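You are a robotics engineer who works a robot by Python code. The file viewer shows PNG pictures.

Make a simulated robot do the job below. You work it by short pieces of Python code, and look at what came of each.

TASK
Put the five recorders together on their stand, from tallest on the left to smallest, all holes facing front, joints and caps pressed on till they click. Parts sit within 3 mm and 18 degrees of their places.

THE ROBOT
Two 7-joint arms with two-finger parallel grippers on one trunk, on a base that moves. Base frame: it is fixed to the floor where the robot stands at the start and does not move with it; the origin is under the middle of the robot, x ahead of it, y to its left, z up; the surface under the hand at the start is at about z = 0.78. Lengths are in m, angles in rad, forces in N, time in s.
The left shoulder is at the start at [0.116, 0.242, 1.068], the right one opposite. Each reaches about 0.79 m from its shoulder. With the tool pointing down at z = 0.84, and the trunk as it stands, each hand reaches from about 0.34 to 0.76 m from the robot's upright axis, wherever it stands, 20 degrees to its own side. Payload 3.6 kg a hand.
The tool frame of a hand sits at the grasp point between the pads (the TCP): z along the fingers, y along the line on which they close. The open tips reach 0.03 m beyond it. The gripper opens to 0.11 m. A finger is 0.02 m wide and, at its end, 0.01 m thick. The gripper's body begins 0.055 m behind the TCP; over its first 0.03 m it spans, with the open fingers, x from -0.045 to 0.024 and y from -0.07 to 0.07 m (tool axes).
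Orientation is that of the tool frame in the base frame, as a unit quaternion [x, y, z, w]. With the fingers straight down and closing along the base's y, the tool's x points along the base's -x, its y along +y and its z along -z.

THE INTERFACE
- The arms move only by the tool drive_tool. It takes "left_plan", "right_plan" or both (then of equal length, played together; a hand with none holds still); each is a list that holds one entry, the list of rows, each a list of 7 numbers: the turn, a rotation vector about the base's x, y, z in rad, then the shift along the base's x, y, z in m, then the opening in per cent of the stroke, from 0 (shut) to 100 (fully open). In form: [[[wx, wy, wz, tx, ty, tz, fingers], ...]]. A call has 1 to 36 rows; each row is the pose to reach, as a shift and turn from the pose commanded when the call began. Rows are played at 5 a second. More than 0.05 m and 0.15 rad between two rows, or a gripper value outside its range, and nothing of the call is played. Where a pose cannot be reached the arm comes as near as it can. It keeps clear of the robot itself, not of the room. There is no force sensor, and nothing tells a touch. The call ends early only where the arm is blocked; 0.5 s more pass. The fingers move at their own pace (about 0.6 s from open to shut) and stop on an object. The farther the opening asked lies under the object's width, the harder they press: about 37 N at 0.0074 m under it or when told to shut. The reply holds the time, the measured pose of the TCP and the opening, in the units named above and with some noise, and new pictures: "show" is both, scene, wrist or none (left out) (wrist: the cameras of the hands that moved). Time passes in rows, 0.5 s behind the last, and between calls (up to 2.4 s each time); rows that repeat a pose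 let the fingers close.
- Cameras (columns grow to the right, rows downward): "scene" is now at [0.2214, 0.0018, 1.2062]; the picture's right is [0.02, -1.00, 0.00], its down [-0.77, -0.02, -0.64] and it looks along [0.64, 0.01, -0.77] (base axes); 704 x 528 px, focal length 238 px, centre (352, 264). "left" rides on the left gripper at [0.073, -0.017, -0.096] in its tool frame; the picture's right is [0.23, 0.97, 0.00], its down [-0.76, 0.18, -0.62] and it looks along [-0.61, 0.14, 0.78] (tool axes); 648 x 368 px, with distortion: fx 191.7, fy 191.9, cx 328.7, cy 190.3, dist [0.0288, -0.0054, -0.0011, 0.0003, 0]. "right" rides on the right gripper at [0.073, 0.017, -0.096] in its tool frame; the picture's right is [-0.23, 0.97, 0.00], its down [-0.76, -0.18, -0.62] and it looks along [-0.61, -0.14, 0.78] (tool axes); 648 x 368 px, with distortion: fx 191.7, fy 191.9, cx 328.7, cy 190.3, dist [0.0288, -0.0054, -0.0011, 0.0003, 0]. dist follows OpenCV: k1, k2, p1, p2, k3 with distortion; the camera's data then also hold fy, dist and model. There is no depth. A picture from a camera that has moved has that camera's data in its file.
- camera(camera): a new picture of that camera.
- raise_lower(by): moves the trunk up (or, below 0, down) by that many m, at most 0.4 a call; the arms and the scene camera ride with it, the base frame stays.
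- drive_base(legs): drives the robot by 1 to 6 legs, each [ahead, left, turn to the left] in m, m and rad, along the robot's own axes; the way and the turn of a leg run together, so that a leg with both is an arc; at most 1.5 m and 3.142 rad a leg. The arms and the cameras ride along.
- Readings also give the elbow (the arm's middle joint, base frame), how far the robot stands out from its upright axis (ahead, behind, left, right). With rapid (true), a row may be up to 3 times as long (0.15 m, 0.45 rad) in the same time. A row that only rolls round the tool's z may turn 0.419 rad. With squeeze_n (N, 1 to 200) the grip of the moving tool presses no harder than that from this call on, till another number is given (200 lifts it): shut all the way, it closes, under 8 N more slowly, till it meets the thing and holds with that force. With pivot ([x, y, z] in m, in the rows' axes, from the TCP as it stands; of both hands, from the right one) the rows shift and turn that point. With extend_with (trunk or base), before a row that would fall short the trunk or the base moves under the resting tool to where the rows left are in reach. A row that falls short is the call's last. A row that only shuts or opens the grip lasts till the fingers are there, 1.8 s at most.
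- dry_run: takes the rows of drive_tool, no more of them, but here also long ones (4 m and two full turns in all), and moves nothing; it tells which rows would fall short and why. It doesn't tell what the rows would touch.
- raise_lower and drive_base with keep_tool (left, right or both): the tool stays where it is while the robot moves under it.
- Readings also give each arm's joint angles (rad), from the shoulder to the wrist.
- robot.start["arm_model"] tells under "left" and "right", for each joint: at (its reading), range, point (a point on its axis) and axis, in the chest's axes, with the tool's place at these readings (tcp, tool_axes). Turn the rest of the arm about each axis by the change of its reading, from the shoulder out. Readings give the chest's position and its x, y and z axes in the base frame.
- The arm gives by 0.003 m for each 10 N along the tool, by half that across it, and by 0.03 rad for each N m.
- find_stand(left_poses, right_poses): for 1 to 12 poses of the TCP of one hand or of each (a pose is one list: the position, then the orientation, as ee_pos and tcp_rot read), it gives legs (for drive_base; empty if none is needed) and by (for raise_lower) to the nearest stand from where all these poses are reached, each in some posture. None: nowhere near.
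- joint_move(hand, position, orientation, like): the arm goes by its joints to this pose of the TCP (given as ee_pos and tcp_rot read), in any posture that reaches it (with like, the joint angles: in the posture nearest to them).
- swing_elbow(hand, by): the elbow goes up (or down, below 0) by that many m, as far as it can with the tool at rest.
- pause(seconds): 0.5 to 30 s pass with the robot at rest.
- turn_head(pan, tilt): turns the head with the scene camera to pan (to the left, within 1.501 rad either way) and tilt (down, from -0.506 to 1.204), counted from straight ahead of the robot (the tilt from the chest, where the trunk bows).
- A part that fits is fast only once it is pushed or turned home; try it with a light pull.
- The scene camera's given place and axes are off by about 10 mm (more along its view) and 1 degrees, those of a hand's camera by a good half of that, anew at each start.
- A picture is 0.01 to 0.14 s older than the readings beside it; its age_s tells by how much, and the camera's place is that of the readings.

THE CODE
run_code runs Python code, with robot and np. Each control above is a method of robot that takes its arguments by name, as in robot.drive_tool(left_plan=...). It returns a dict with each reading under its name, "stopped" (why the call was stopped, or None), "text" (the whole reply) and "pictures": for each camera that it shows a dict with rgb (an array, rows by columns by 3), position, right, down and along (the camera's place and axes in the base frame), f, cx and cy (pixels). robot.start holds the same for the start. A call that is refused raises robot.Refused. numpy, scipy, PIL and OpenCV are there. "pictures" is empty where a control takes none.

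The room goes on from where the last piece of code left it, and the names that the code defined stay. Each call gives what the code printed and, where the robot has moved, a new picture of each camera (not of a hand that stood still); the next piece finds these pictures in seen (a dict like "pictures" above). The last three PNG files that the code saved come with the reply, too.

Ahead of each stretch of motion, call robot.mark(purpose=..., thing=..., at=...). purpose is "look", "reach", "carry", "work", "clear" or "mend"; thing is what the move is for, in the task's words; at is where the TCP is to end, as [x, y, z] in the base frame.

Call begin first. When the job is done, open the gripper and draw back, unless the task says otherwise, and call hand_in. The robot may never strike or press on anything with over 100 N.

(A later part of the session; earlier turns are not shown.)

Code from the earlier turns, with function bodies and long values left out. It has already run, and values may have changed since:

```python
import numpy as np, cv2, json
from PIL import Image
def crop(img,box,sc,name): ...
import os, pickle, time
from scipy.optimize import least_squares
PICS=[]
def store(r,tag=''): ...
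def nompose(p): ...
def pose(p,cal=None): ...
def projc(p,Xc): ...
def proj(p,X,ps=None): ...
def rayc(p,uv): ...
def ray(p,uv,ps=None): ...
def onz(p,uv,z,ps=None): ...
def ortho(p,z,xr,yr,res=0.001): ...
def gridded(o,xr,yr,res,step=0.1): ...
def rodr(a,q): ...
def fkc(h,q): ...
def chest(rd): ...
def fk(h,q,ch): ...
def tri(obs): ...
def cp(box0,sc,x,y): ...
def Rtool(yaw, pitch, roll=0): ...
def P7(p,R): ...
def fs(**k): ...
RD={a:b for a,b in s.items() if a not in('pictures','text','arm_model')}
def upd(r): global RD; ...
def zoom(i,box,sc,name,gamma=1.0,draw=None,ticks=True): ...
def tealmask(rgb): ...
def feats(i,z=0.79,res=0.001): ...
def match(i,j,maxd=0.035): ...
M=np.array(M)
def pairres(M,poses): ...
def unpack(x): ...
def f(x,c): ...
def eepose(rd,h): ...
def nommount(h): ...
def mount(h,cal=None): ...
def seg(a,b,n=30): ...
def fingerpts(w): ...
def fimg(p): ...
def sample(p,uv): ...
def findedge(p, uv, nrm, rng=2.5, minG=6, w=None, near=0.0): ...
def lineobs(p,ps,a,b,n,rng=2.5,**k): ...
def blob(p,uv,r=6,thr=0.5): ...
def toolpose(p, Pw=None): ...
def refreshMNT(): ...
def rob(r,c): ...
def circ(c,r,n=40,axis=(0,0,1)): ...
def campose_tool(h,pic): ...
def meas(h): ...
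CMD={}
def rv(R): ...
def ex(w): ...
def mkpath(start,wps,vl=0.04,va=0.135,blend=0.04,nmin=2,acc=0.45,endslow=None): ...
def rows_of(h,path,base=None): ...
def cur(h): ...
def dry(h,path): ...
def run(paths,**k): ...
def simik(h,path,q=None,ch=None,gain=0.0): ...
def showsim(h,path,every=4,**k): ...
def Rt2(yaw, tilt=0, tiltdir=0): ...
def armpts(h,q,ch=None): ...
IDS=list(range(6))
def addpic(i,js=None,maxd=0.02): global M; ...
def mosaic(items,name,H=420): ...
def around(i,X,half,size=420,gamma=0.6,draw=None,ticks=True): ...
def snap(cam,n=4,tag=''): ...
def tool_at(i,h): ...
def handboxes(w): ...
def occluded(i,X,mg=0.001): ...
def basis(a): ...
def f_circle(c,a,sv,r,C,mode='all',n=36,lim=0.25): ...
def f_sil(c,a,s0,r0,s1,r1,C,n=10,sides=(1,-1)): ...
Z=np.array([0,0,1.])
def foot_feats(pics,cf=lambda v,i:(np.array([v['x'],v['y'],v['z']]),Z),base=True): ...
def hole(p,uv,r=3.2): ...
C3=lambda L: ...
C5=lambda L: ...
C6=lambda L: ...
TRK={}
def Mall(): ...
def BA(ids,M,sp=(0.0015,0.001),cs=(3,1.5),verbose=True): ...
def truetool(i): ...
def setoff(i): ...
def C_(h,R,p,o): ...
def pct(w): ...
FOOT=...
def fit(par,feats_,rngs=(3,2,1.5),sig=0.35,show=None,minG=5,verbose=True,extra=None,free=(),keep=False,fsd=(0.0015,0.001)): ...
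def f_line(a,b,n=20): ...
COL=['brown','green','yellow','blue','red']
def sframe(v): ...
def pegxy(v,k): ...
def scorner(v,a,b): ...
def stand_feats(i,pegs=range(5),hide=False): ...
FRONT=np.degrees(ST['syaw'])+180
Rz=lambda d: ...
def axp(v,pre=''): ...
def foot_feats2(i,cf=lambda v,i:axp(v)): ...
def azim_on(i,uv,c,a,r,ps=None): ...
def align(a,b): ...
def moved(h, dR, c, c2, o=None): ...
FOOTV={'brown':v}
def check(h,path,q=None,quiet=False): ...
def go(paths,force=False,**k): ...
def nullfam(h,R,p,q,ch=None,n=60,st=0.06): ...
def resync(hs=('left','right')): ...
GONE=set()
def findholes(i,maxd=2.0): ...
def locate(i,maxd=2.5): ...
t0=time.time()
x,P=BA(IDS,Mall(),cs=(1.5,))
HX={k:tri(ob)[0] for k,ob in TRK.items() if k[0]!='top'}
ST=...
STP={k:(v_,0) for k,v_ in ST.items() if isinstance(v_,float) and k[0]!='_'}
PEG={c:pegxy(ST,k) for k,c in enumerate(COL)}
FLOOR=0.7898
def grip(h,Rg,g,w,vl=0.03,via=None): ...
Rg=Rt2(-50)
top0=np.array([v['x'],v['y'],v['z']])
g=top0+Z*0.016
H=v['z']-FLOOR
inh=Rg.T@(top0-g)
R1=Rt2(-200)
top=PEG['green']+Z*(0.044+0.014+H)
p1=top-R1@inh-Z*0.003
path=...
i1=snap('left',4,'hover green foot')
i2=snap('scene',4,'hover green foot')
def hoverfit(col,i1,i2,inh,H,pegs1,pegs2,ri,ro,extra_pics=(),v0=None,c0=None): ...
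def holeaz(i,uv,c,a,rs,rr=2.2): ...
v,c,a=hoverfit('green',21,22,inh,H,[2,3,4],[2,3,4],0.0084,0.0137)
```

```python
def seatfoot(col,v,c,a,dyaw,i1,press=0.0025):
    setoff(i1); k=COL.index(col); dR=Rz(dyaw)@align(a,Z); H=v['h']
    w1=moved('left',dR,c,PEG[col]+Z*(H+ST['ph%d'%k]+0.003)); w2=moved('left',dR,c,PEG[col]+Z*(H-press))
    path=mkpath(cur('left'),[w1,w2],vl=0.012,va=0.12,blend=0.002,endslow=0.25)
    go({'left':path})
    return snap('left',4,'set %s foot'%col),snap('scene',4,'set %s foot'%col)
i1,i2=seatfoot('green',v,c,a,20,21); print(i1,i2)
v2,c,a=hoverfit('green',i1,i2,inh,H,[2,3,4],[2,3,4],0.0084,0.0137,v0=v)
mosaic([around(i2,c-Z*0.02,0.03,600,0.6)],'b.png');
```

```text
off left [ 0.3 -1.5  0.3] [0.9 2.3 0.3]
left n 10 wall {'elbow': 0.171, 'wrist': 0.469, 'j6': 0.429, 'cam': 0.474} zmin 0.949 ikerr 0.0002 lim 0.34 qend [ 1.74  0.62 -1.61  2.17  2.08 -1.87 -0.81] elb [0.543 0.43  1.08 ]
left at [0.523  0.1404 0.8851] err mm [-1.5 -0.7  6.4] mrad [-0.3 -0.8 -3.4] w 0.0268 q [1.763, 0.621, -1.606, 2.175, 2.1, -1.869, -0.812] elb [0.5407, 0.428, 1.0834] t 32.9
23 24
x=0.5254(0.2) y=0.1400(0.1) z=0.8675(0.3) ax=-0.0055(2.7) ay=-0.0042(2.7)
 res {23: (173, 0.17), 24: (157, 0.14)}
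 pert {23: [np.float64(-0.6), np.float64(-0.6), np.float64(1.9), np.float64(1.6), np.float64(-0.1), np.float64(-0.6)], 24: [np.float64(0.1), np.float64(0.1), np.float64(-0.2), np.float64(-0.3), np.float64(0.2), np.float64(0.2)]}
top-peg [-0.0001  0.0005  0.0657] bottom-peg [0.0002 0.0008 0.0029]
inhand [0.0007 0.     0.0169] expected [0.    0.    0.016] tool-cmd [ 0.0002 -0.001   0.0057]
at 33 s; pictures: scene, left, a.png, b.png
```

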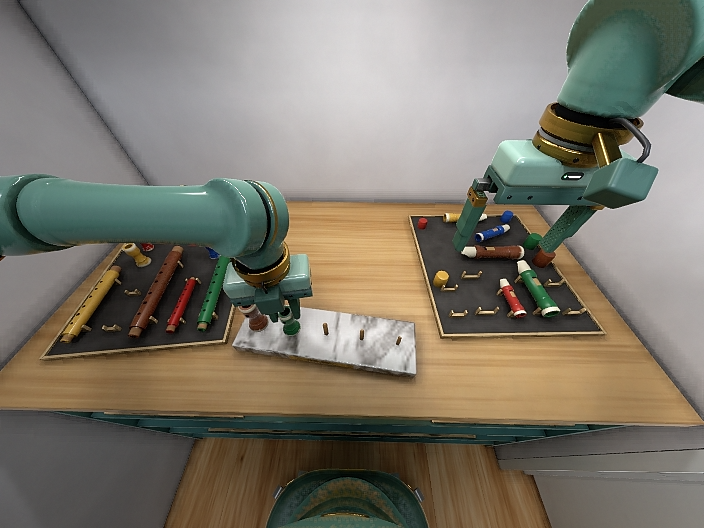

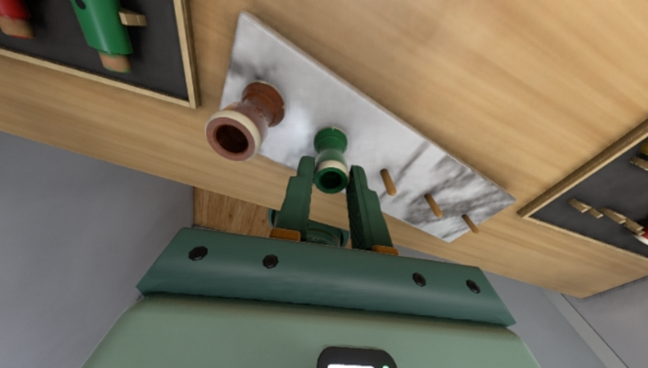

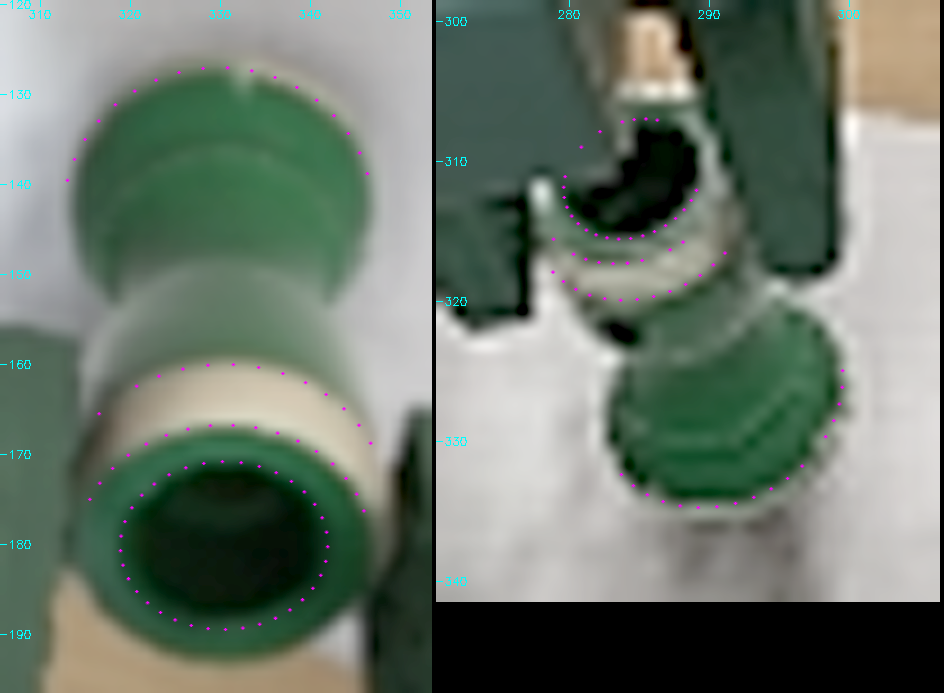

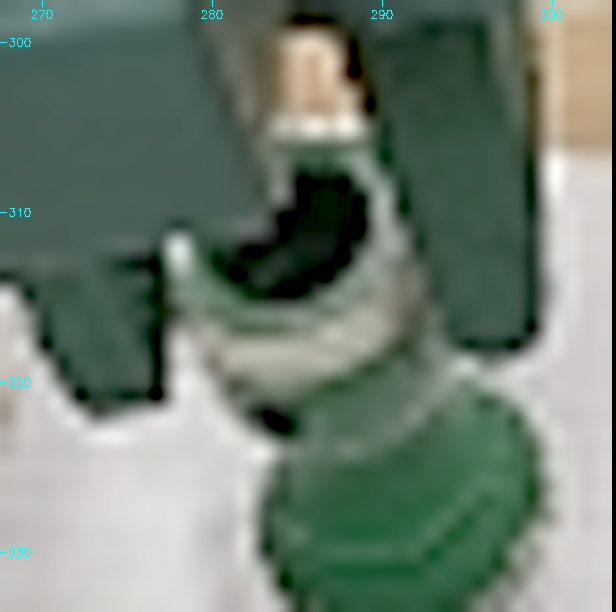

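```python
vb=FOOTV['brown']; c0=PEG['brown']+Z*0.074
par=dict(x=(c0[0],0.002),y=(c0[1],0.002),z=(c0[2],0.003),ax=(0,0.01),ay=(0,0.01),ri=(0.0088,0.0003),rt=(vb['rt'],0.0005),hr=(vb['hr'],0.001),rr=(vb['rr'],0.0005),h=(0.073,0.003),rb2=(vb['rb2'],0.001))
vv=fit(par,sum([foot_feats2(i) for i in(21,23,22,20,16,19)],[]),show=('a.png',330,[21,23,20,19])); print(vv['z']-ST['sz'])
c0=np.array([0.8712,0.5145,0.863]); par.update(x=(c0[0],0.002),y=(c0[1],0.002),z=(c0[2],0.003))
vv=fit(par,sum([foot_feats2(i) for i in(7,3,0,20)],[]))
vg=FOOTV['green']; c0=top0
par=dict(x=(c0[0],0.002),y=(c0[1],0.002),z=(c0[2],0.003),ax=(0,0.001),ay=(0,0.001),ri=(0.0084,0.0003),rt=(vg['rt'],0.0005),hr=(vg['hr'],0.001),rr=(vg['rr'],0.0005),h=(0.063,0.003),rb2=(vg['rb2'],0.001))
vv=fit(par,sum([foot_feats2(i) for i in(19,16,6,5,3,20)],[]))
mosaic([zoom(23,(195,65,360,205),8,None,0.9)],'b.png');
mosaic([zoom(19,(50,175,165,260),10,None,0.8)],'c.png');
```

```text
x=0.5470(0.0) y=0.2037(0.0) z=0.8760(0.1) ax=0.0062(1.6) ay=-0.0022(1.7) ri=0.0086(0.0) rt=0.0125(0.1) hr=0.0057(0.2) rr=0.0144(0.1) h=0.0709(0.2) rb2=0.0182(0.1)
 res {21: (90, 0.53), 23: (86, 0.24), 22: (88, 0.17), 20: (88, 0.14), 16: (51, 0.2), 19: (45, 0.21)}
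0.07413289646391152
x=0.8714(0.1) y=0.5149(0.1) z=0.8635(0.2) ax=0.0037(4.8) ay=0.0016(3.4) ri=0.0088(0.1) rt=0.0128(0.1) hr=0.0058(0.4) rr=0.0152(0.1) h=0.0720(0.5) rb2=0.0171(0.3)
 res {7: (90, 0.13), 3: (89, 0.28), 0: (90, 0.28), 20: (29, 0.68)}
x=0.6360(0.0) y=0.4930(0.0) z=0.8529(0.1) ax=0.0000(0.8) ay=-0.0001(0.8) ri=0.0084(0.0) rt=0.0119(0.1) hr=0.0060(0.2) rr=0.0137(0.1) h=0.0636(0.3) rb2=0.0158(0.1)
 res {19: (90, 0.08), 16: (90, 0.08), 6: (89, 0.08), 5: (90, 0.43), 3: (90, 0.29), 20: (90, 0.28)}
at 33 s; pictures: a.png, b.png, c.png
```

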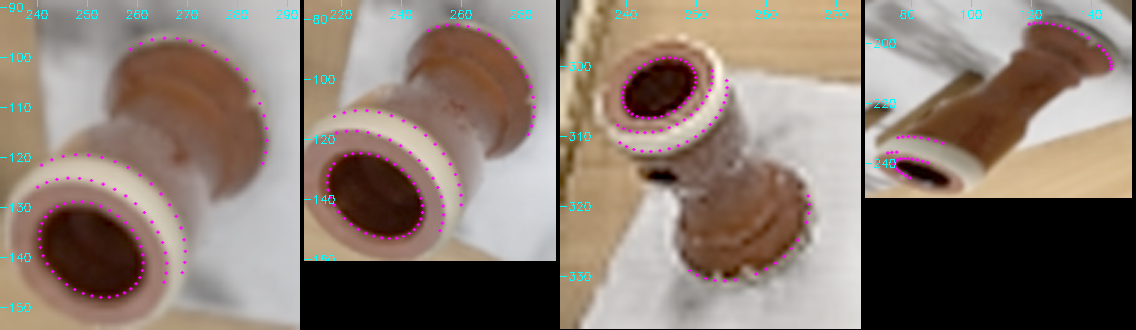

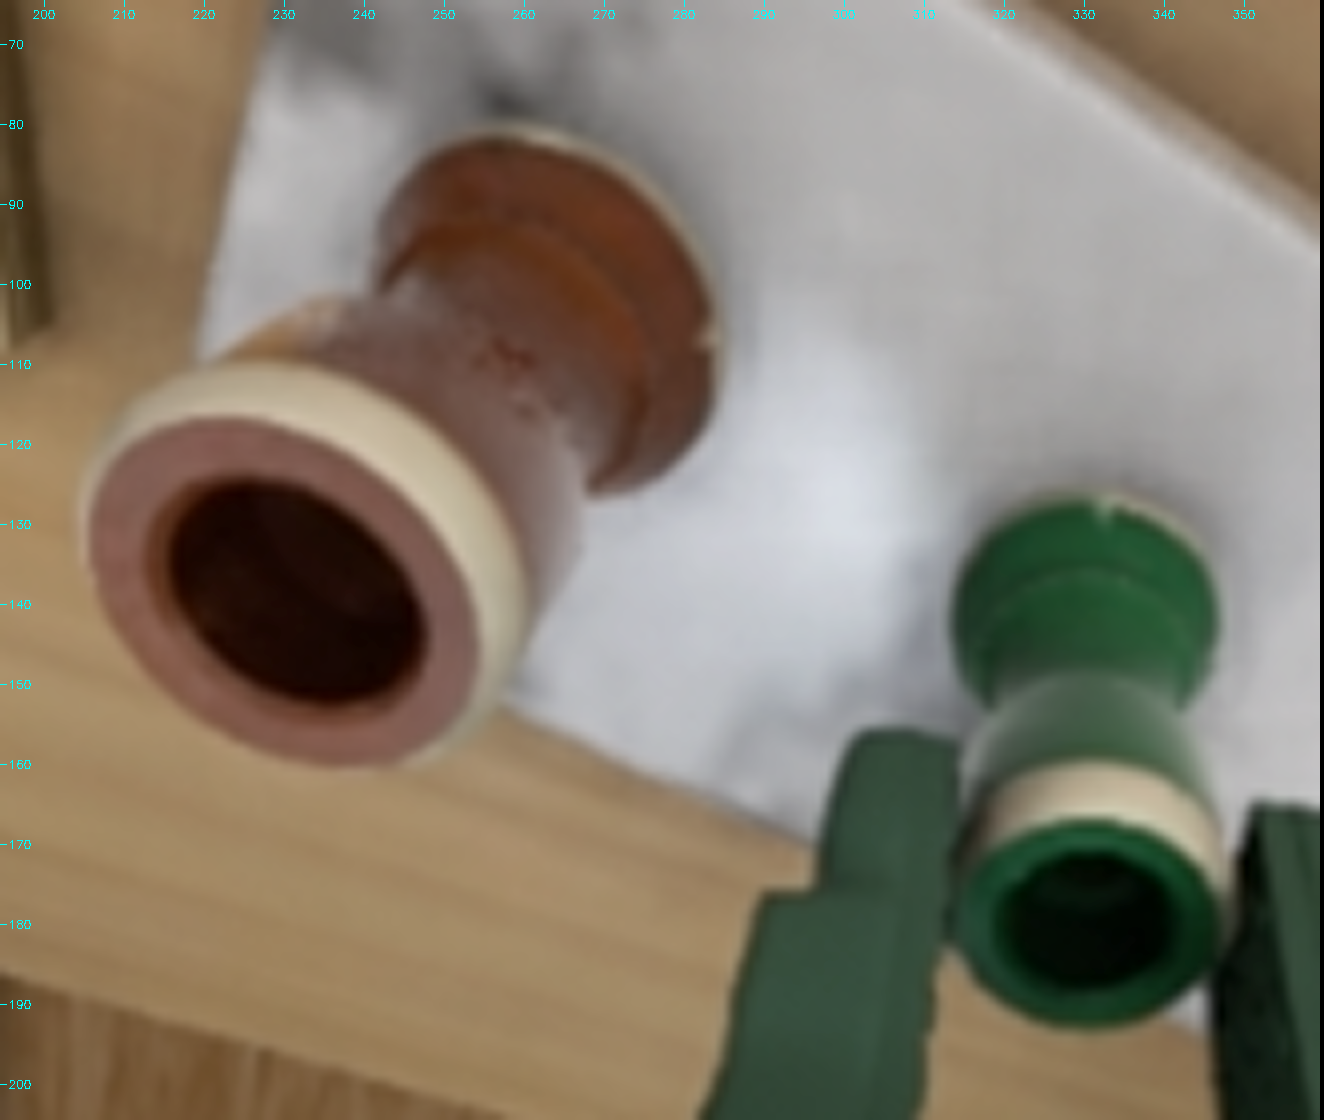

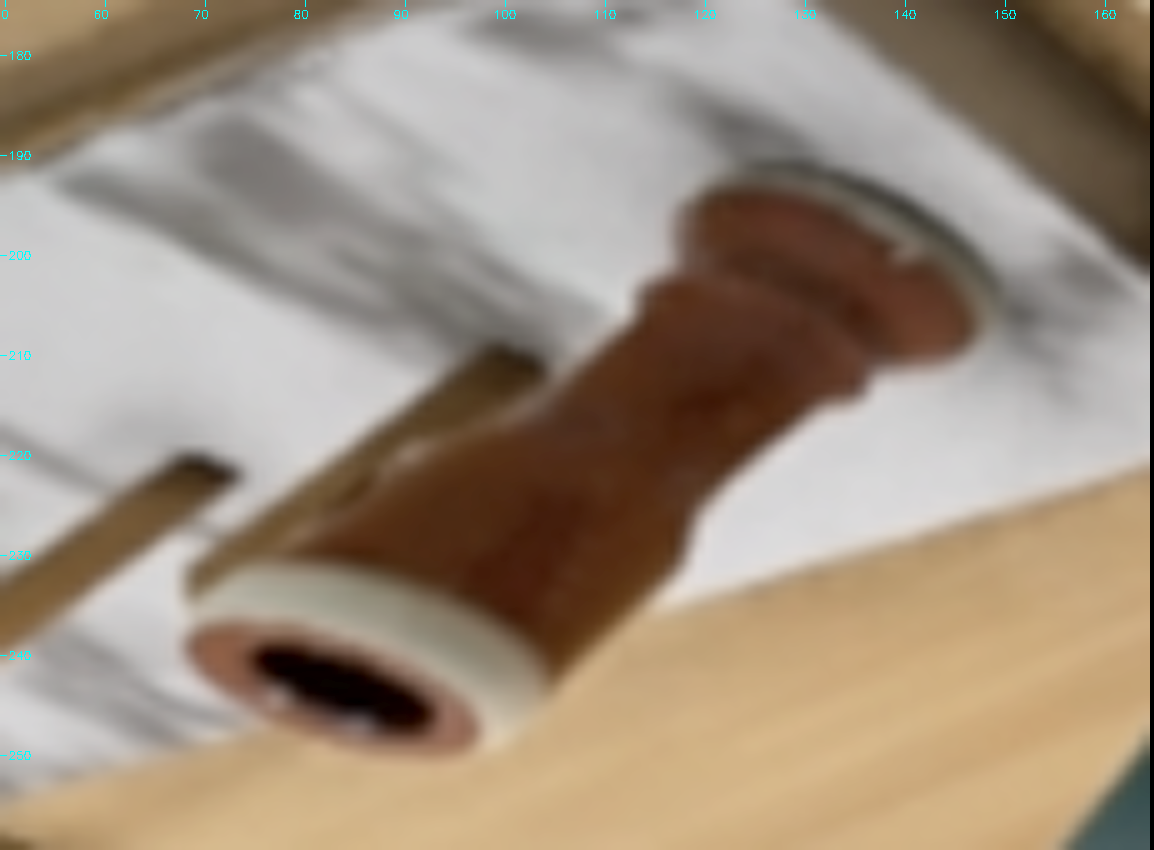

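```python
robot.mark(purpose='work',thing='green foot joint',at=[float(a) for a in CMD['left'][1]])
R0,p0=CMD['left']
run({'left':[(R0,p0-Z*0.002,0),(R0,p0-Z*0.004,0)]})
i1,i2=snap('left',4,'press green foot'),snap('scene',4,'press green foot'); print(i1,i2)
v2,c,a=hoverfit('green',i1,i2,inh,H,[2,3,4],[2,3,4],0.0084,0.0137,v0=FOOTV['green'])
```

```text
left at [0.5244 0.1396 0.8828] err mm [-0.1 -1.5  8. ] mrad [-3.4 -6.4 -3.5] w 0.0269 q [1.758, 0.621, -1.606, 2.176, 2.091, -1.868, -0.812] elb [0.5432, 0.4274, 1.0826] t 33.6
25 26
x=0.5257(0.2) y=0.1400(0.1) z=0.8677(0.3) ax=0.0001(2.7) ay=-0.0030(2.7)
 res {25: (169, 0.16), 26: (161, 0.12)}
 pert {25: [np.float64(-0.4), np.float64(0.2), np.float64(1.1), np.float64(0.3), np.float64(0.6), np.float64(0.3)], 26: [np.float64(-0.2), np.float64(0.0), np.float64(-0.2), np.float64(-0.3), np.float64(0.2), np.float64(0.5)]}
top-peg [0.0002 0.0004 0.0658] bottom-peg [0.0002 0.0006 0.003 ]
inhand [0.0009 0.0001 0.0154] expected [0.    0.    0.016] tool-cmd [ 0.0002 -0.001   0.0083]
at 34 s; pictures: scene, a.png
```

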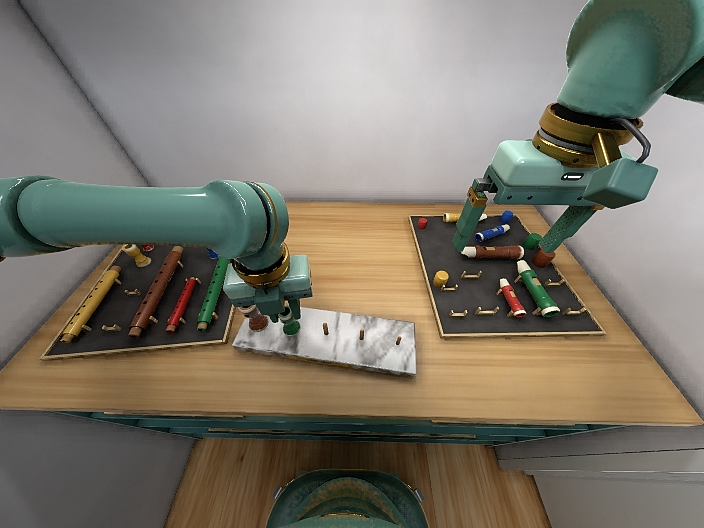

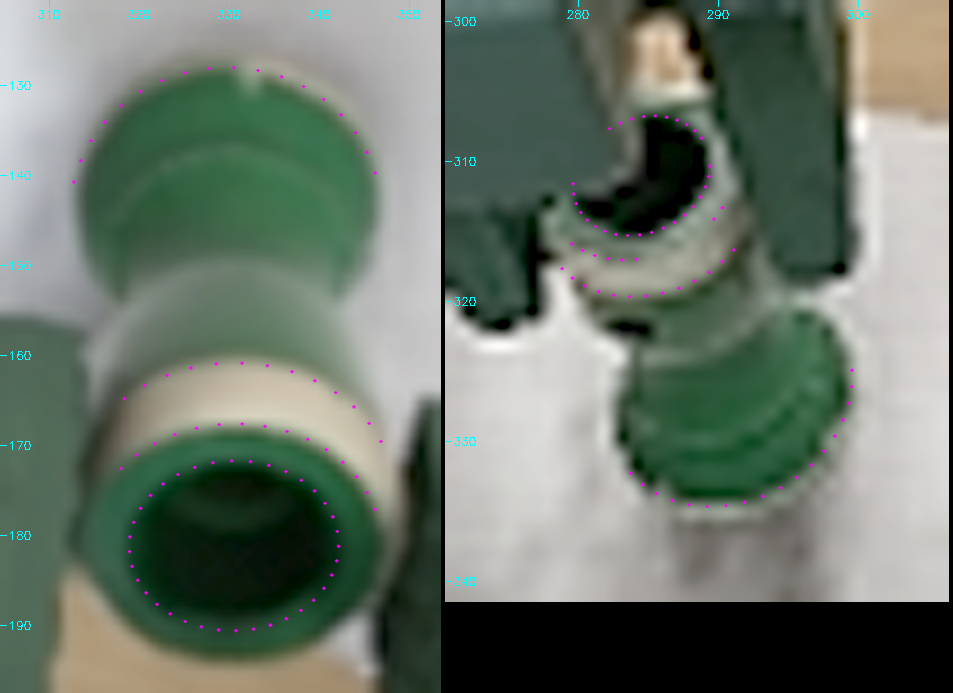

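```python
holeaz(26,(283.5,322),c,a,(0.0127,)); holeaz(24,(283.5,322),c,a,(0.0127,))
P={i:pose(PICS[i]) for i in IDS}; r,Xs=pairres(M,P)
base=np.array([np.linalg.norm(P[int(m[0])][1]-P[int(m[1])][1]) for m in M])
k=(np.abs(r)<0.3)&(np.abs(Xs[:,2]-0.779)<0.005)&(base>0.2)
A=np.c_[Xs[k,0]-0.6,Xs[k,1]-0.1,np.ones(k.sum())]; print(k.sum(),least_squares(lambda e:A@e-Xs[k,2],[0,0,0.779],loss='cauchy',f_scale=0.001).x)
for k_,X in HX.items():
    if k_[1] in(0,5): print(k_,X)
# left tray rim
def tframe(v): 
    w=np.array([np.cos(v['tyaw']),np.sin(v['tyaw']),v['tgx']]); l=np.array([-np.sin(v['tyaw']),np.cos(v['tyaw']),v['tgy']]); return np.array([v['tx'],v['ty'],v['tz']]),w,l
def tray_feats(i,hide=False):
    F=[]
    def edge(v,C,side,inner):
        c,w,l=tframe(v); a,b=v['tL']/2-inner*v['tr'],v['tW']/2-inner*v['tr']
        n,t,d,e=[(w,l,a,b),(-w,l,a,b),(l,w,b,a),(-l,w,b,a)][side]
        return f_line(c+n*d-t*(e-0.012),c+n*d+t*(e-0.012),24)
    C=pose(PICS[i])[1]; c,w,l=tframe(TRV)
    for side in range(4):
        n=[w,-w,l,-l][side]; d=[TRV['tL'],TRV['tL'],TRV['tW'],TRV['tW']][side]/2; out=(C-c)@n-d
        F.append((i,lambda v,C,i,side=side,inner=(1 if out>0 else 0):edge(v,C,side,inner),{'hide':hide,'rs':0.7}))
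    return F
q=[onz(PICS[3],cp((35,195),6,*a),0.793) for a in((1403,105),(1245,893),(36,1003))]; print(q)
w=q[0]-q[1]; l=q[2]-q[1]; c0=(q[0]+q[2])/2
TRV=dict(tx=c0[0],ty=c0[1],tz=0.793,tyaw=np.arctan2(w[1],w[0]),tgx=0,tgy=0,tL=np.linalg.norm(w),tW=np.linalg.norm(l),tr=0.005)
TRV=fit({k:(v_,0.01 if k in('tyaw','tgx','tgy') else 0.003) for k,v_ in TRV.items()},sum([tray_feats(i) for i in(0,2,3,5,6,7,9,16,19,20)],[]),show=('a.png',600,[7,16]))
```

```text
hole [283.9745 322.    ] r 0.0127 az 160.8 s -0.0165 True
hole [283.9544 322.3242] r 0.0127 az 159.5 s -0.0176 True
128 [ 0.0049 -0.0019  0.7797]
('brown', 0) [0.7224 0.4228 0.8208]
('brown', 5) [0.5957 0.4308 0.82  ]
('green', 0) [0.6961 0.3017 0.8187]
('green', 5) [0.5845 0.3088 0.8183]
('red', 0) [0.5917 0.3691 0.8122]
('red', 5) [0.6641 0.3646 0.8096]
('yellow', 0) [0.6934 0.5442 0.8183]
('yellow', 5) [0.5965 0.5513 0.8172]
('blue', 0) [0.8615 0.4057 0.8086]
('blue', 5) [0.8751 0.3217 0.8078]
[array([0.9013, 0.2453, 0.793 ]), array([0.5245, 0.2683, 0.793 ]), array([0.5461, 0.5966, 0.793 ])]
tx=0.7239(0.0) ty=0.4223(0.1) tz=0.7896(0.1) tyaw=-0.0650(0.3) tgx=-0.0028(0.5) tgy=-0.0074(0.5) tL=0.3787(0.1) tW=0.3309(0.1) tr=0.0052(0.1)
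 res {0: (88, 0.19), 2: (46, 0.18), 3: (92, 0.28), 5: (78, 0.19), 6: (40, 0.23), 7: (41, 0.13), 9: (41, 0.16), 16: (55, 0.11), 19: (56, 0.13), 20: (92, 0.26)}
at 34 s; pictures: a.png
```

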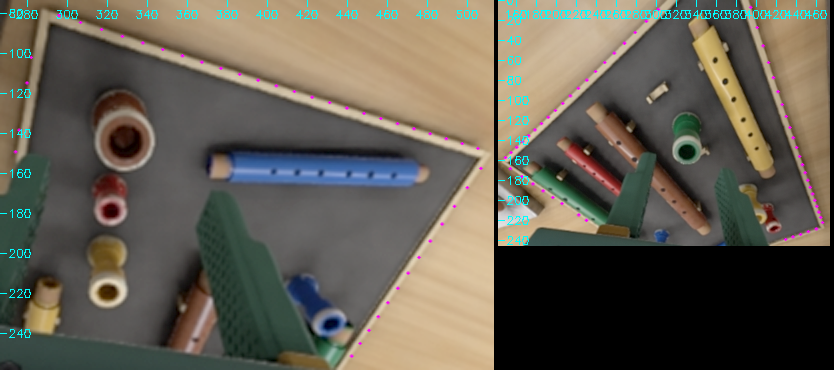

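```python
FLOOR=0.787
TOPS={k:tri(TRK['top',k])[0] for k in('yellow','blue','red')}; print(TOPS)
def views(X,half,ids,name,size=270,gamma=0.55):
    ims=[]
    for i in ids:
        p=PICS[i]; R,t=pose(p); Xc=(X-t)@R; uv=proj(p,X); H_,W_=p['rgb'].shape[:2]
        if Xc[2]<0.03 or not(4<uv[0]<W_-4 and 4<uv[1]<H_-4) or occluded(i,X[None])[0]: continue
        d=t-X; dist=np.linalg.norm(d); a=-d/dist; rt=np.cross(a,Z); rt/=np.linalg.norm(rt); dn=np.cross(a,rt)
        gx,gy=np.meshgrid(np.linspace(-half,half,size),np.linspace(-half,half,size)); Pw=X+gx[...,None]*rt+gy[...,None]*dn
        m=proj(p,Pw).astype(np.float32); c=cv2.remap(p['rgb'],m[...,0],m[...,1],cv2.INTER_CUBIC); c=np.ascontiguousarray((255*(c/255.)**gamma).astype(np.uint8))
        cv2.putText(c,'%d az%.0f el%.0f'%(i,np.degrees(np.arctan2(d[1],d[0]))%360,np.degrees(np.arcsin(d[2]/dist))),(3,14),0,0.5,(0,255,255),1); ims.append(c)
    n=max(1,1400//size); 
    while len(ims)%n and len(ims)>n: ims.append(np.zeros_like(ims[0]))
    Image.fromarray(np.vstack([np.hstack(ims[k:k+n]) for k in range(0,len(ims),n)])).save(name)
ids=[0,1,2,3,4,5,6,7,9,11,16,19,20,22]
views(TOPS['yellow']-Z*0.02,0.028,ids,'a.png'); views(TOPS['blue']-Z*0.02,0.025,ids,'b.png'); views(TOPS['red']-Z*0.015,0.022,ids,'c.png')
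```

```text
{'yellow': array([0.7692, 0.5031, 0.8449]), 'blue': array([0.7672, 0.3351, 0.8376]), 'red': array([0.8212, 0.5111, 0.8316])}
at 34 s; pictures: a.png, b.png, c.png
```

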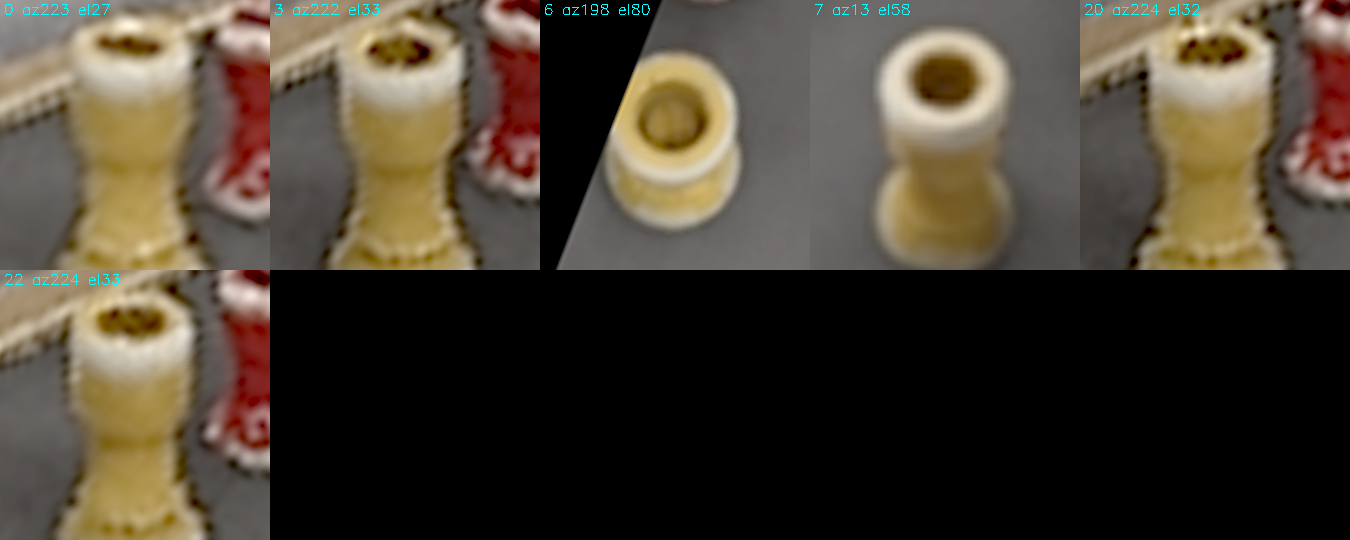

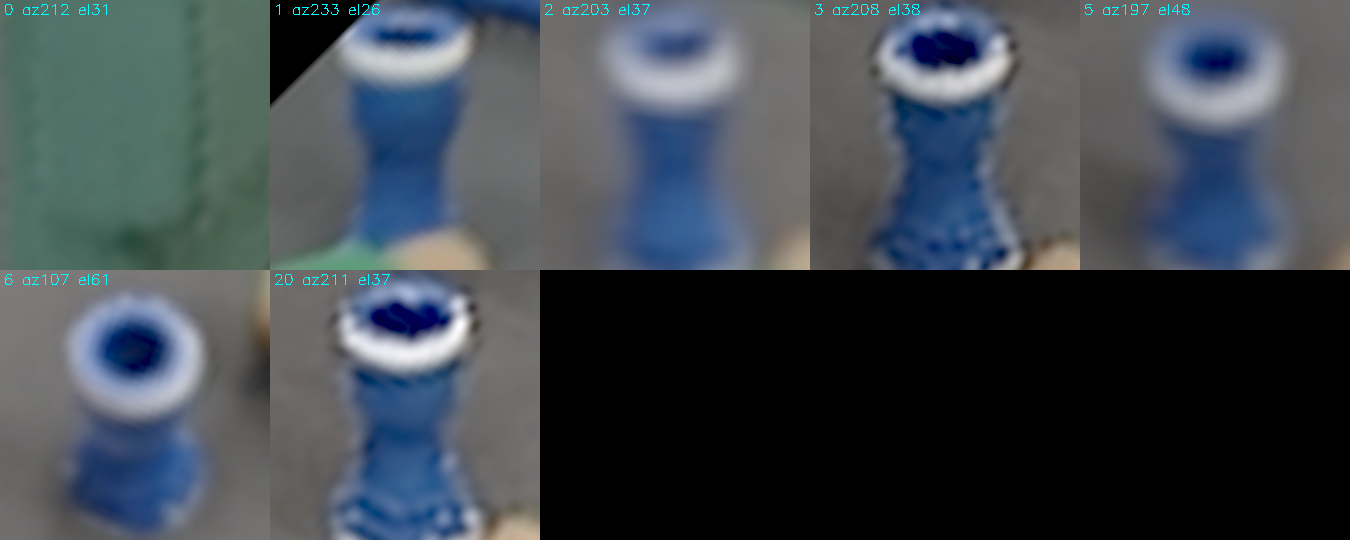

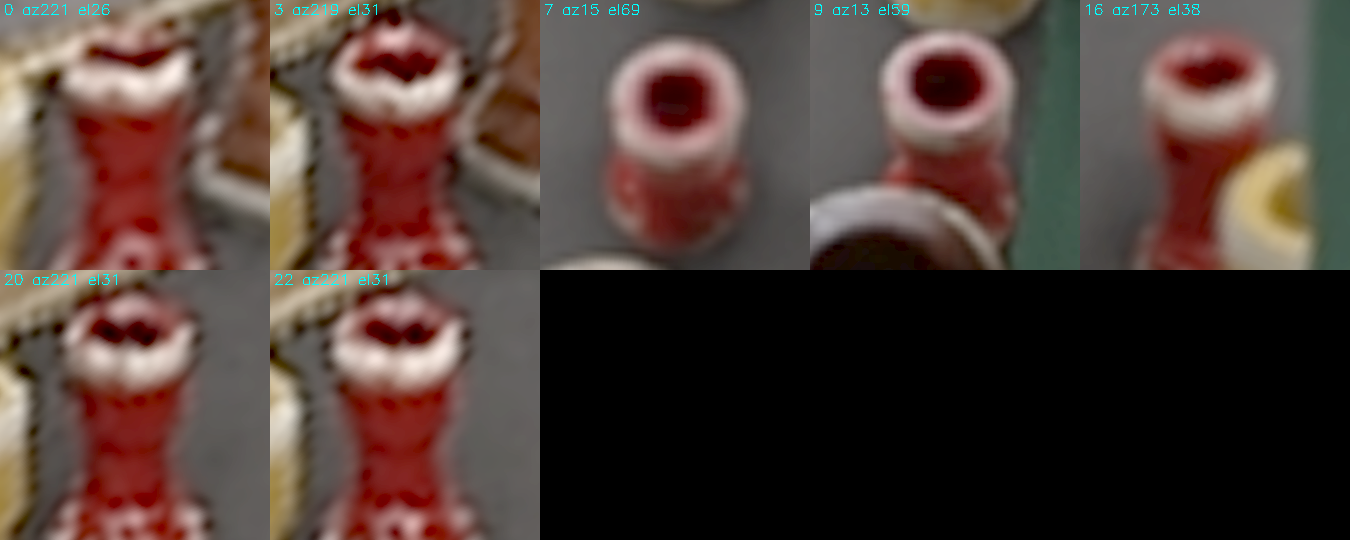

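```python
def release(h,w,rise,back=None):
    R0,p0=CMD[h]; return (R0,p0+Z*rise,pct(w))
R0,p0=CMD['left']; g=TOPS['yellow']+Z*0.016; Rg=Rt2(-55)
robot.mark(purpose='clear',thing='green foot joint',at=[float(a) for a in p0+Z*0.06])
st=(R0,p0+Z*0.007,pct(0.044))
path=[(R0,p0+Z*0.007,0),st]+mkpath(st,[(Rt2(-175),p0+Z*0.075,pct(0.046)),(Rt2(-70),g+[-0.04,-0.05,0.085],pct(0.048)),(Rg,g+Z*0.04,pct(0.048))],blend=0.04)
robot.mark(purpose='reach',thing='yellow foot joint',at=[float(a) for a in g])
go({'left':path})
i1=snap('left',4,'pre yellow foot'); i2=snap('scene',4,'pre yellow foot'); print(i1,i2); locate(i1); setoff(i1)
zoom(i1,(250,90,440,260),6,'a.png',0.6);
```

```text
left n 21 wall {'elbow': 0.061, 'wrist': 0.069, 'j6': 0.139, 'cam': 0.032} zmin 0.952 ikerr 0.0002 lim 0.34 qend [ 1.9   1.   -1.78  1.02  2.24 -1.8  -0.2 ] elb [0.482 0.531 1.111]
left at [0.7687 0.5029 0.8988] err mm [-0.5 -0.2 -2.1] mrad [-3.7  0.5 -2.1] w 0.048 q [1.874, 1.011, -1.723, 1.037, 2.225, -1.822, -0.187] elb [0.4818, 0.5325, 1.1065] t 38.5
27 28
loc 27 6 res 0.2 pert [0.3 0.6 0.2 0.1 1.3 0.8]
off left [-0.5  1.1 -1.4] [-3.4  1.1 -1.9]
at 38 s; pictures: scene, left, a.png
```

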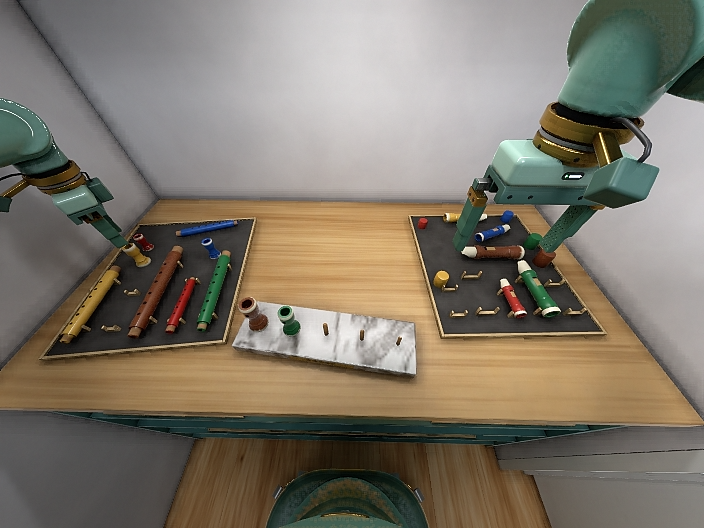

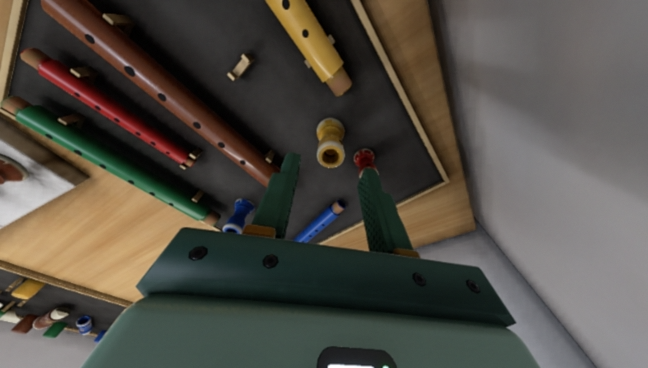

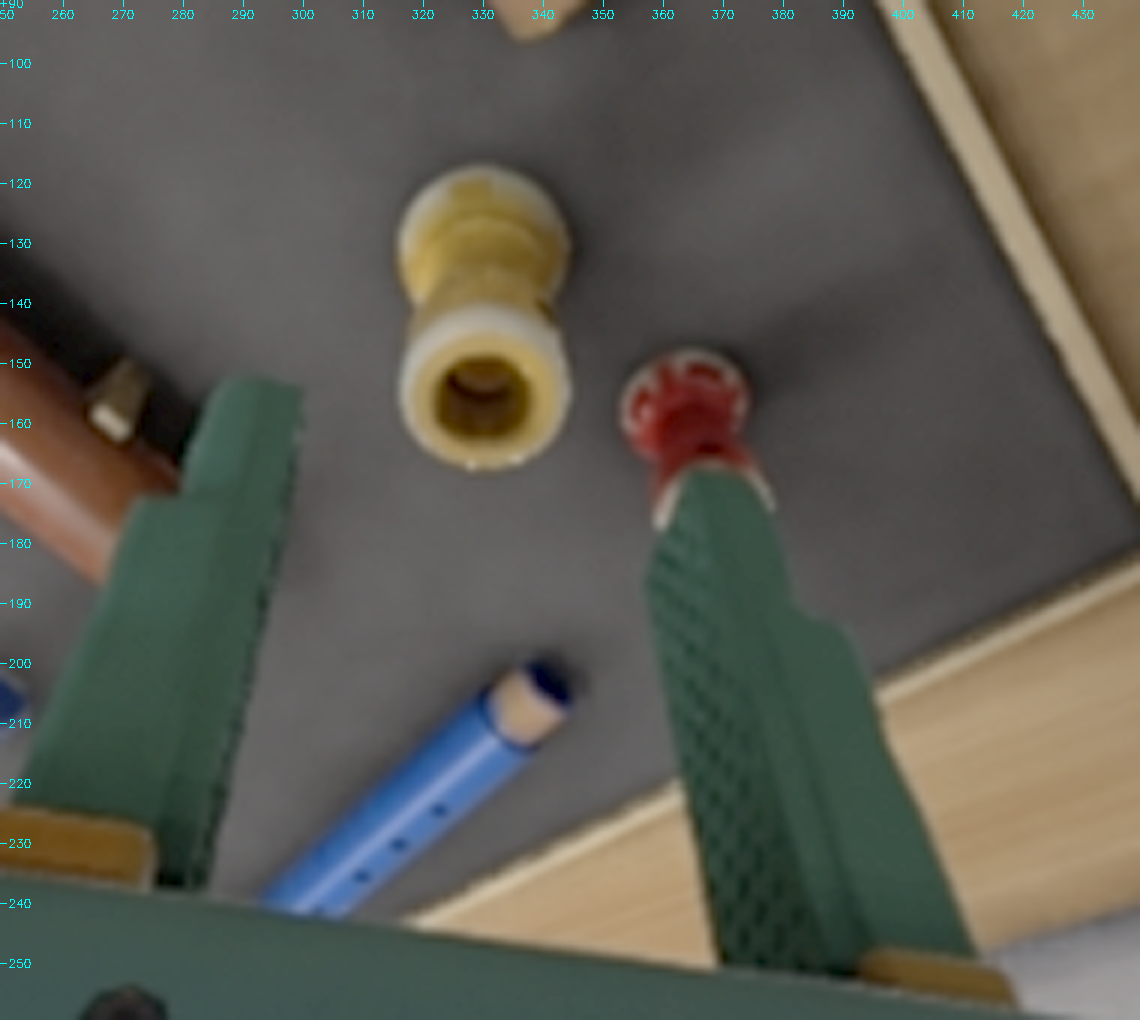

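```python
def trayfoot(col,X,pics,ri,ro,show=None):
    par=dict(x=(X[0],0.002),y=(X[1],0.002),z=(X[2],0.002),ax=(0,0),ay=(0,0),ri=(ri,0.001),ro=(ro,0.001),rt=(ro*0.86,0.001),hr=(ro*0.42,0.001),rr=(ro,0.001),h=(X[2]-FLOOR,0.001),rb2=(ro*1.16,0.001))
    F=[]
    for i in pics: F+=foot_feats2(i)+[(i,lambda v,C,i:f_circle(*axp(v),-0.001,v['ro'],C,'far'),{})]
    return fit(par,F,show=show,rngs=(2,1.5,1.2))
FOOT['yellow']=v=trayfoot('yellow',TOPS['yellow'],[27,7,6,3,20],0.007,0.012,('a.png',280)); top0=axp(v)[0]
holeaz(27,(340.3,140.5),top0,Z,(0.0108,0.0113,0.0118),2.2)
FOOT['red']=vr=trayfoot('red',TOPS['red'],[7,9,16,3,20],0.0052,0.0095,('b.png',280))
holeaz(27,(368,164.5),axp(vr)[0],Z,(0.008,0.0085,0.009),2.2)
```

```text
x=0.7692(0.1) y=0.5038(0.0) z=0.8445(0.1) ri=0.0073(0.1) ro=0.0126(0.1) rt=0.0104(0.1) hr=0.0044(0.3) rr=0.0124(0.1) h=0.0578(0.8) rb2=0.0125(0.2)
 res {27: (89, 0.18), 7: (80, 0.33), 6: (92, 0.15), 3: (67, 0.21), 20: (71, 0.21)}
hole [344.1284 139.9639] r 0.0108 az 58.1 s -0.0284 False
hole [344.1284 139.9639] r 0.0113 az 58.1 s -0.0284 False
hole [344.1284 139.9639] r 0.0118 az 58.1 s -0.0284 False
x=0.8207(0.1) y=0.5113(0.1) z=0.8319(0.2) ri=0.0060(0.1) ro=0.0099(0.1) rt=0.0089(0.2) hr=0.0043(0.4) rr=0.0096(0.2) h=0.0430(0.5) rb2=0.0101(0.3)
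 res {7: (82, 0.17), 9: (75, 0.07), 16: (33, 0.4), 3: (106, 0.26), 20: (107, 0.33)}
hole [367.8058 164.2476] r 0.008 az 131.5 s -0.0155 True
hole [367.8058 164.2476] r 0.0085 az 133.2 s -0.0146 True
hole [367.8058 164.2476] r 0.009 az 134.7 s -0.0138 True
at 38 s; pictures: a.png, b.png
```

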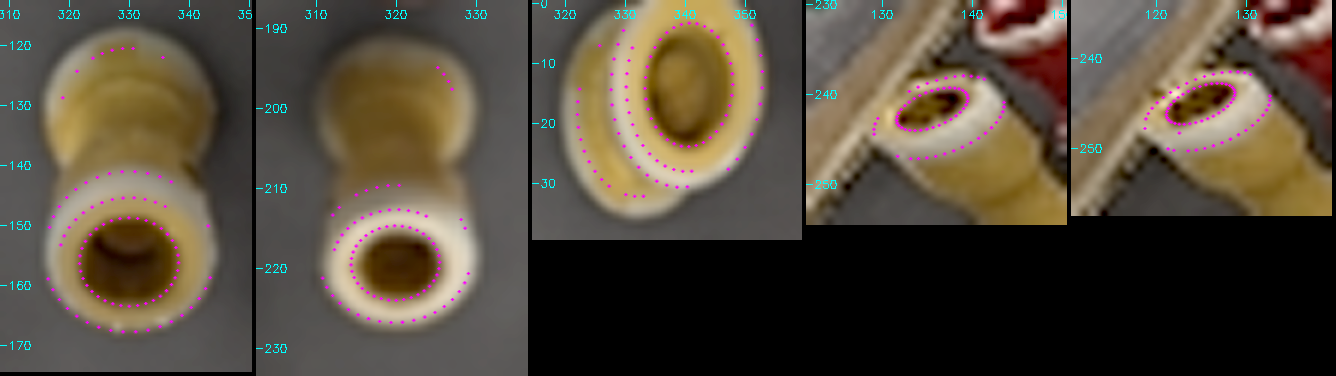

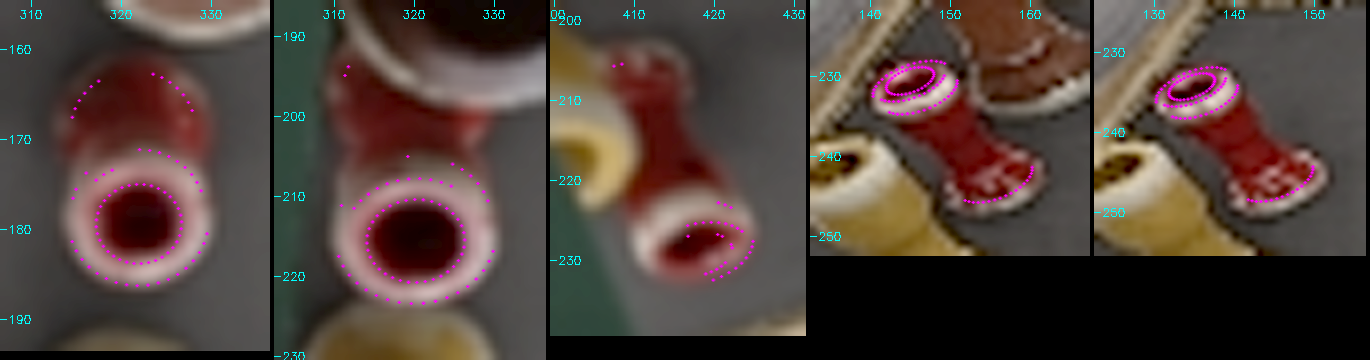

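```python
for r in(0.011,0.0116):
    X,s_,ok=azim_on(27,(340.3,140.7),top0,Z,r); print(np.degrees(np.arctan2(X[1],X[0])),s_,ok)
v=FOOT['yellow']; Rg=Rt2(-95); g=top0+Z*0.017; H=v['z']-FLOOR
path=mkpath(cur('left'),[C_('left',Rt2(-88),g+Z*0.016,pct(0.042)),C_('left',Rg,g,pct(0.038))],vl=0.02,endslow=0.25,blend=0.01); path+=[(path[-1][0],path[-1][1],0)]
check('left',path)
go({'left':path},force=True)
i1=snap('left',4,'grip yellow foot'); print(i1); locate(i1); setoff(i1)
zoom(i1,(290,110,375,210),10,'a.png',0.6);
```

```text
73.43397412939804 -0.02184666603322416 True
81.0165502662622 -0.018342106823515225 True
left n 10 wall {'elbow': 0.083, 'wrist': 0.069, 'j6': 0.138, 'cam': 0.01} zmin 0.933 ikerr 0.0001 lim 0.64 qend [ 1.75  0.99 -1.63  1.01  2.14 -1.76 -0.92] elb [0.483 0.529 1.084]
left n 10 wall {'elbow': 0.083, 'wrist': 0.069, 'j6': 0.138, 'cam': 0.01} zmin 0.933 ikerr 0.0001 lim 0.64 qend [ 1.75  0.99 -1.63  1.01  2.14 -1.76 -0.92] elb [0.483 0.529 1.084]
left at [0.7698 0.5032 0.8625] err mm [ 0.1  0.5 -0.4] mrad [ 1.3  1.  -0.4] w 0.0225 q [1.754, 0.998, -1.644, 1.023, 2.145, -1.752, -0.911] elb [0.4853, 0.5276, 1.086] t 41.1
29
few holes 3
off left [ 0.1  0.5 -0.4] [ 1.3  1.  -0.4]
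at 41 s; pictures: scene, left, a.png
```

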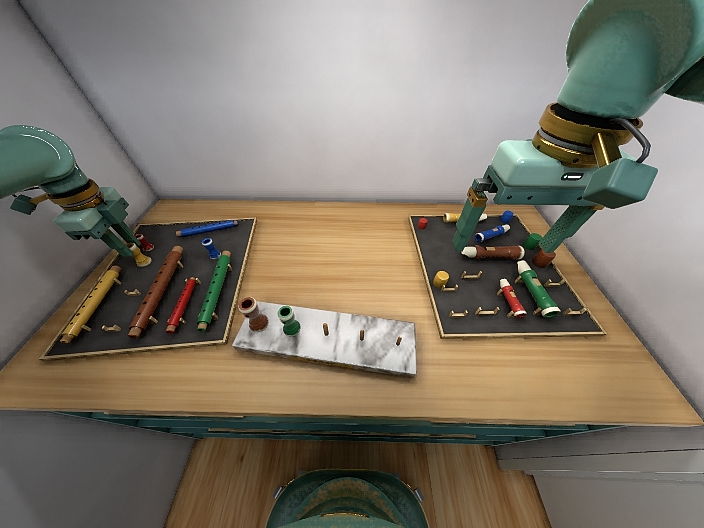

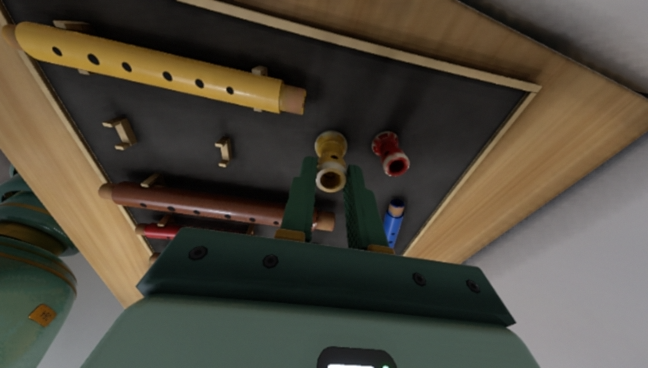

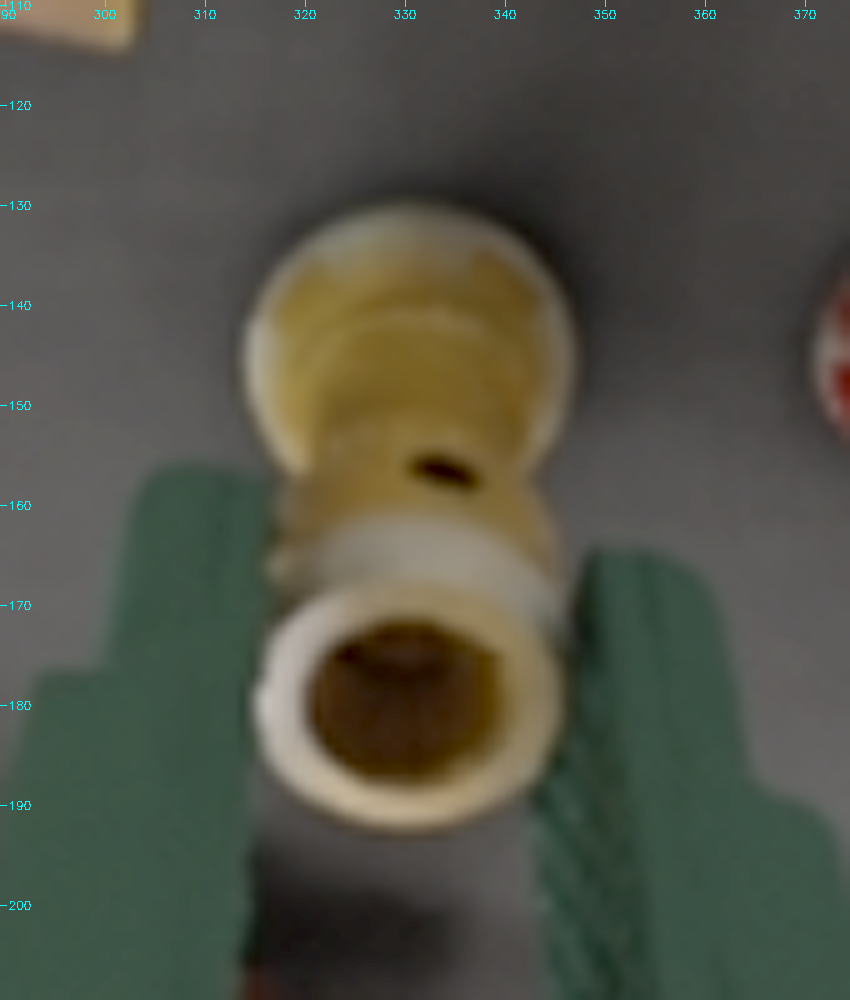

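```python
Rt,tt=truetool(29)
v=trayfoot('yellow',top0,[29],0.0073,0.0126); c=axp(v)[0]
q,_=hole(PICS[29],(333.7,156.5),4); X,s_,ok=azim_on(29,q,c,Z,0.0116); az=np.degrees(np.arctan2(X[1],X[0])); print(az,s_)
inh=Rg.T@(top0-g); R1=Rt2(-95+FRONT-az); top=PEG['yellow']+Z*(0.040+0.014+H); p1=top-R1@inh+[0,0.001,0]
path=mkpath(cur('left'),[C_('left',Rt2(-93),g+[-0.005,-0.012,0.09],0),C_('left',Rt2(-50),(0.62,0.27,0.99),0),C_('left',Rt2(-22),p1+[0.015,0.025,0.035],0),C_('left',R1,p1,0)],blend=0.05)
robot.mark(purpose='carry',thing='yellow foot joint',at=[float(a) for a in p1-Z*0.054])
check('left',path); print(dry('left',path)); showsim('left',path,4)
```

```text
x=0.7698(0.2) y=0.5036(1.0) z=0.8447(1.5) ri=0.0077(0.1) ro=0.0118(0.2) rt=0.0111(0.2) hr=0.0060(0.7) rr=0.0125(0.4) h=0.0575(1.0) rb2=0.0145(0.4)
 res {29: (76, 0.09)}
82.66715722458844 -0.014834722539745604
left n 17 wall {'elbow': 0.067, 'wrist': 0.071, 'j6': 0.141, 'cam': 0.011} zmin 0.943 ikerr 0.0002 lim 0.42 qend [ 2.25  0.32 -1.94  2.07  2.25 -1.41  1.92] elb [0.537 0.345 1.22 ]
every row is in reach
0 [ 1.77  1.   -1.64  1.03  2.15 -1.77 -0.9 ] elbow [0.482 0.531 1.09 ] u 0.609 err 0.0000
4 [ 2.03  1.08 -1.72  1.45  2.33 -1.99 -0.21] elbow [0.461 0.551 1.133] u 0.625 err 0.0000
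8 [ 2.21  1.   -1.84  1.9   2.41 -1.91  0.7 ] elbow [0.47  0.533 1.169] u 0.609 err 0.0000
12 [ 2.28  0.65 -1.9   2.09  2.38 -1.64  1.45] elbow [0.514 0.445 1.213] u 0.530 err 0.0000
16 [ 2.25  0.32 -1.94  2.07  2.25 -1.41  1.92] elbow [0.537 0.345 1.22 ] u 0.436 err 0.0002
at 41 s; pictures: scene
```

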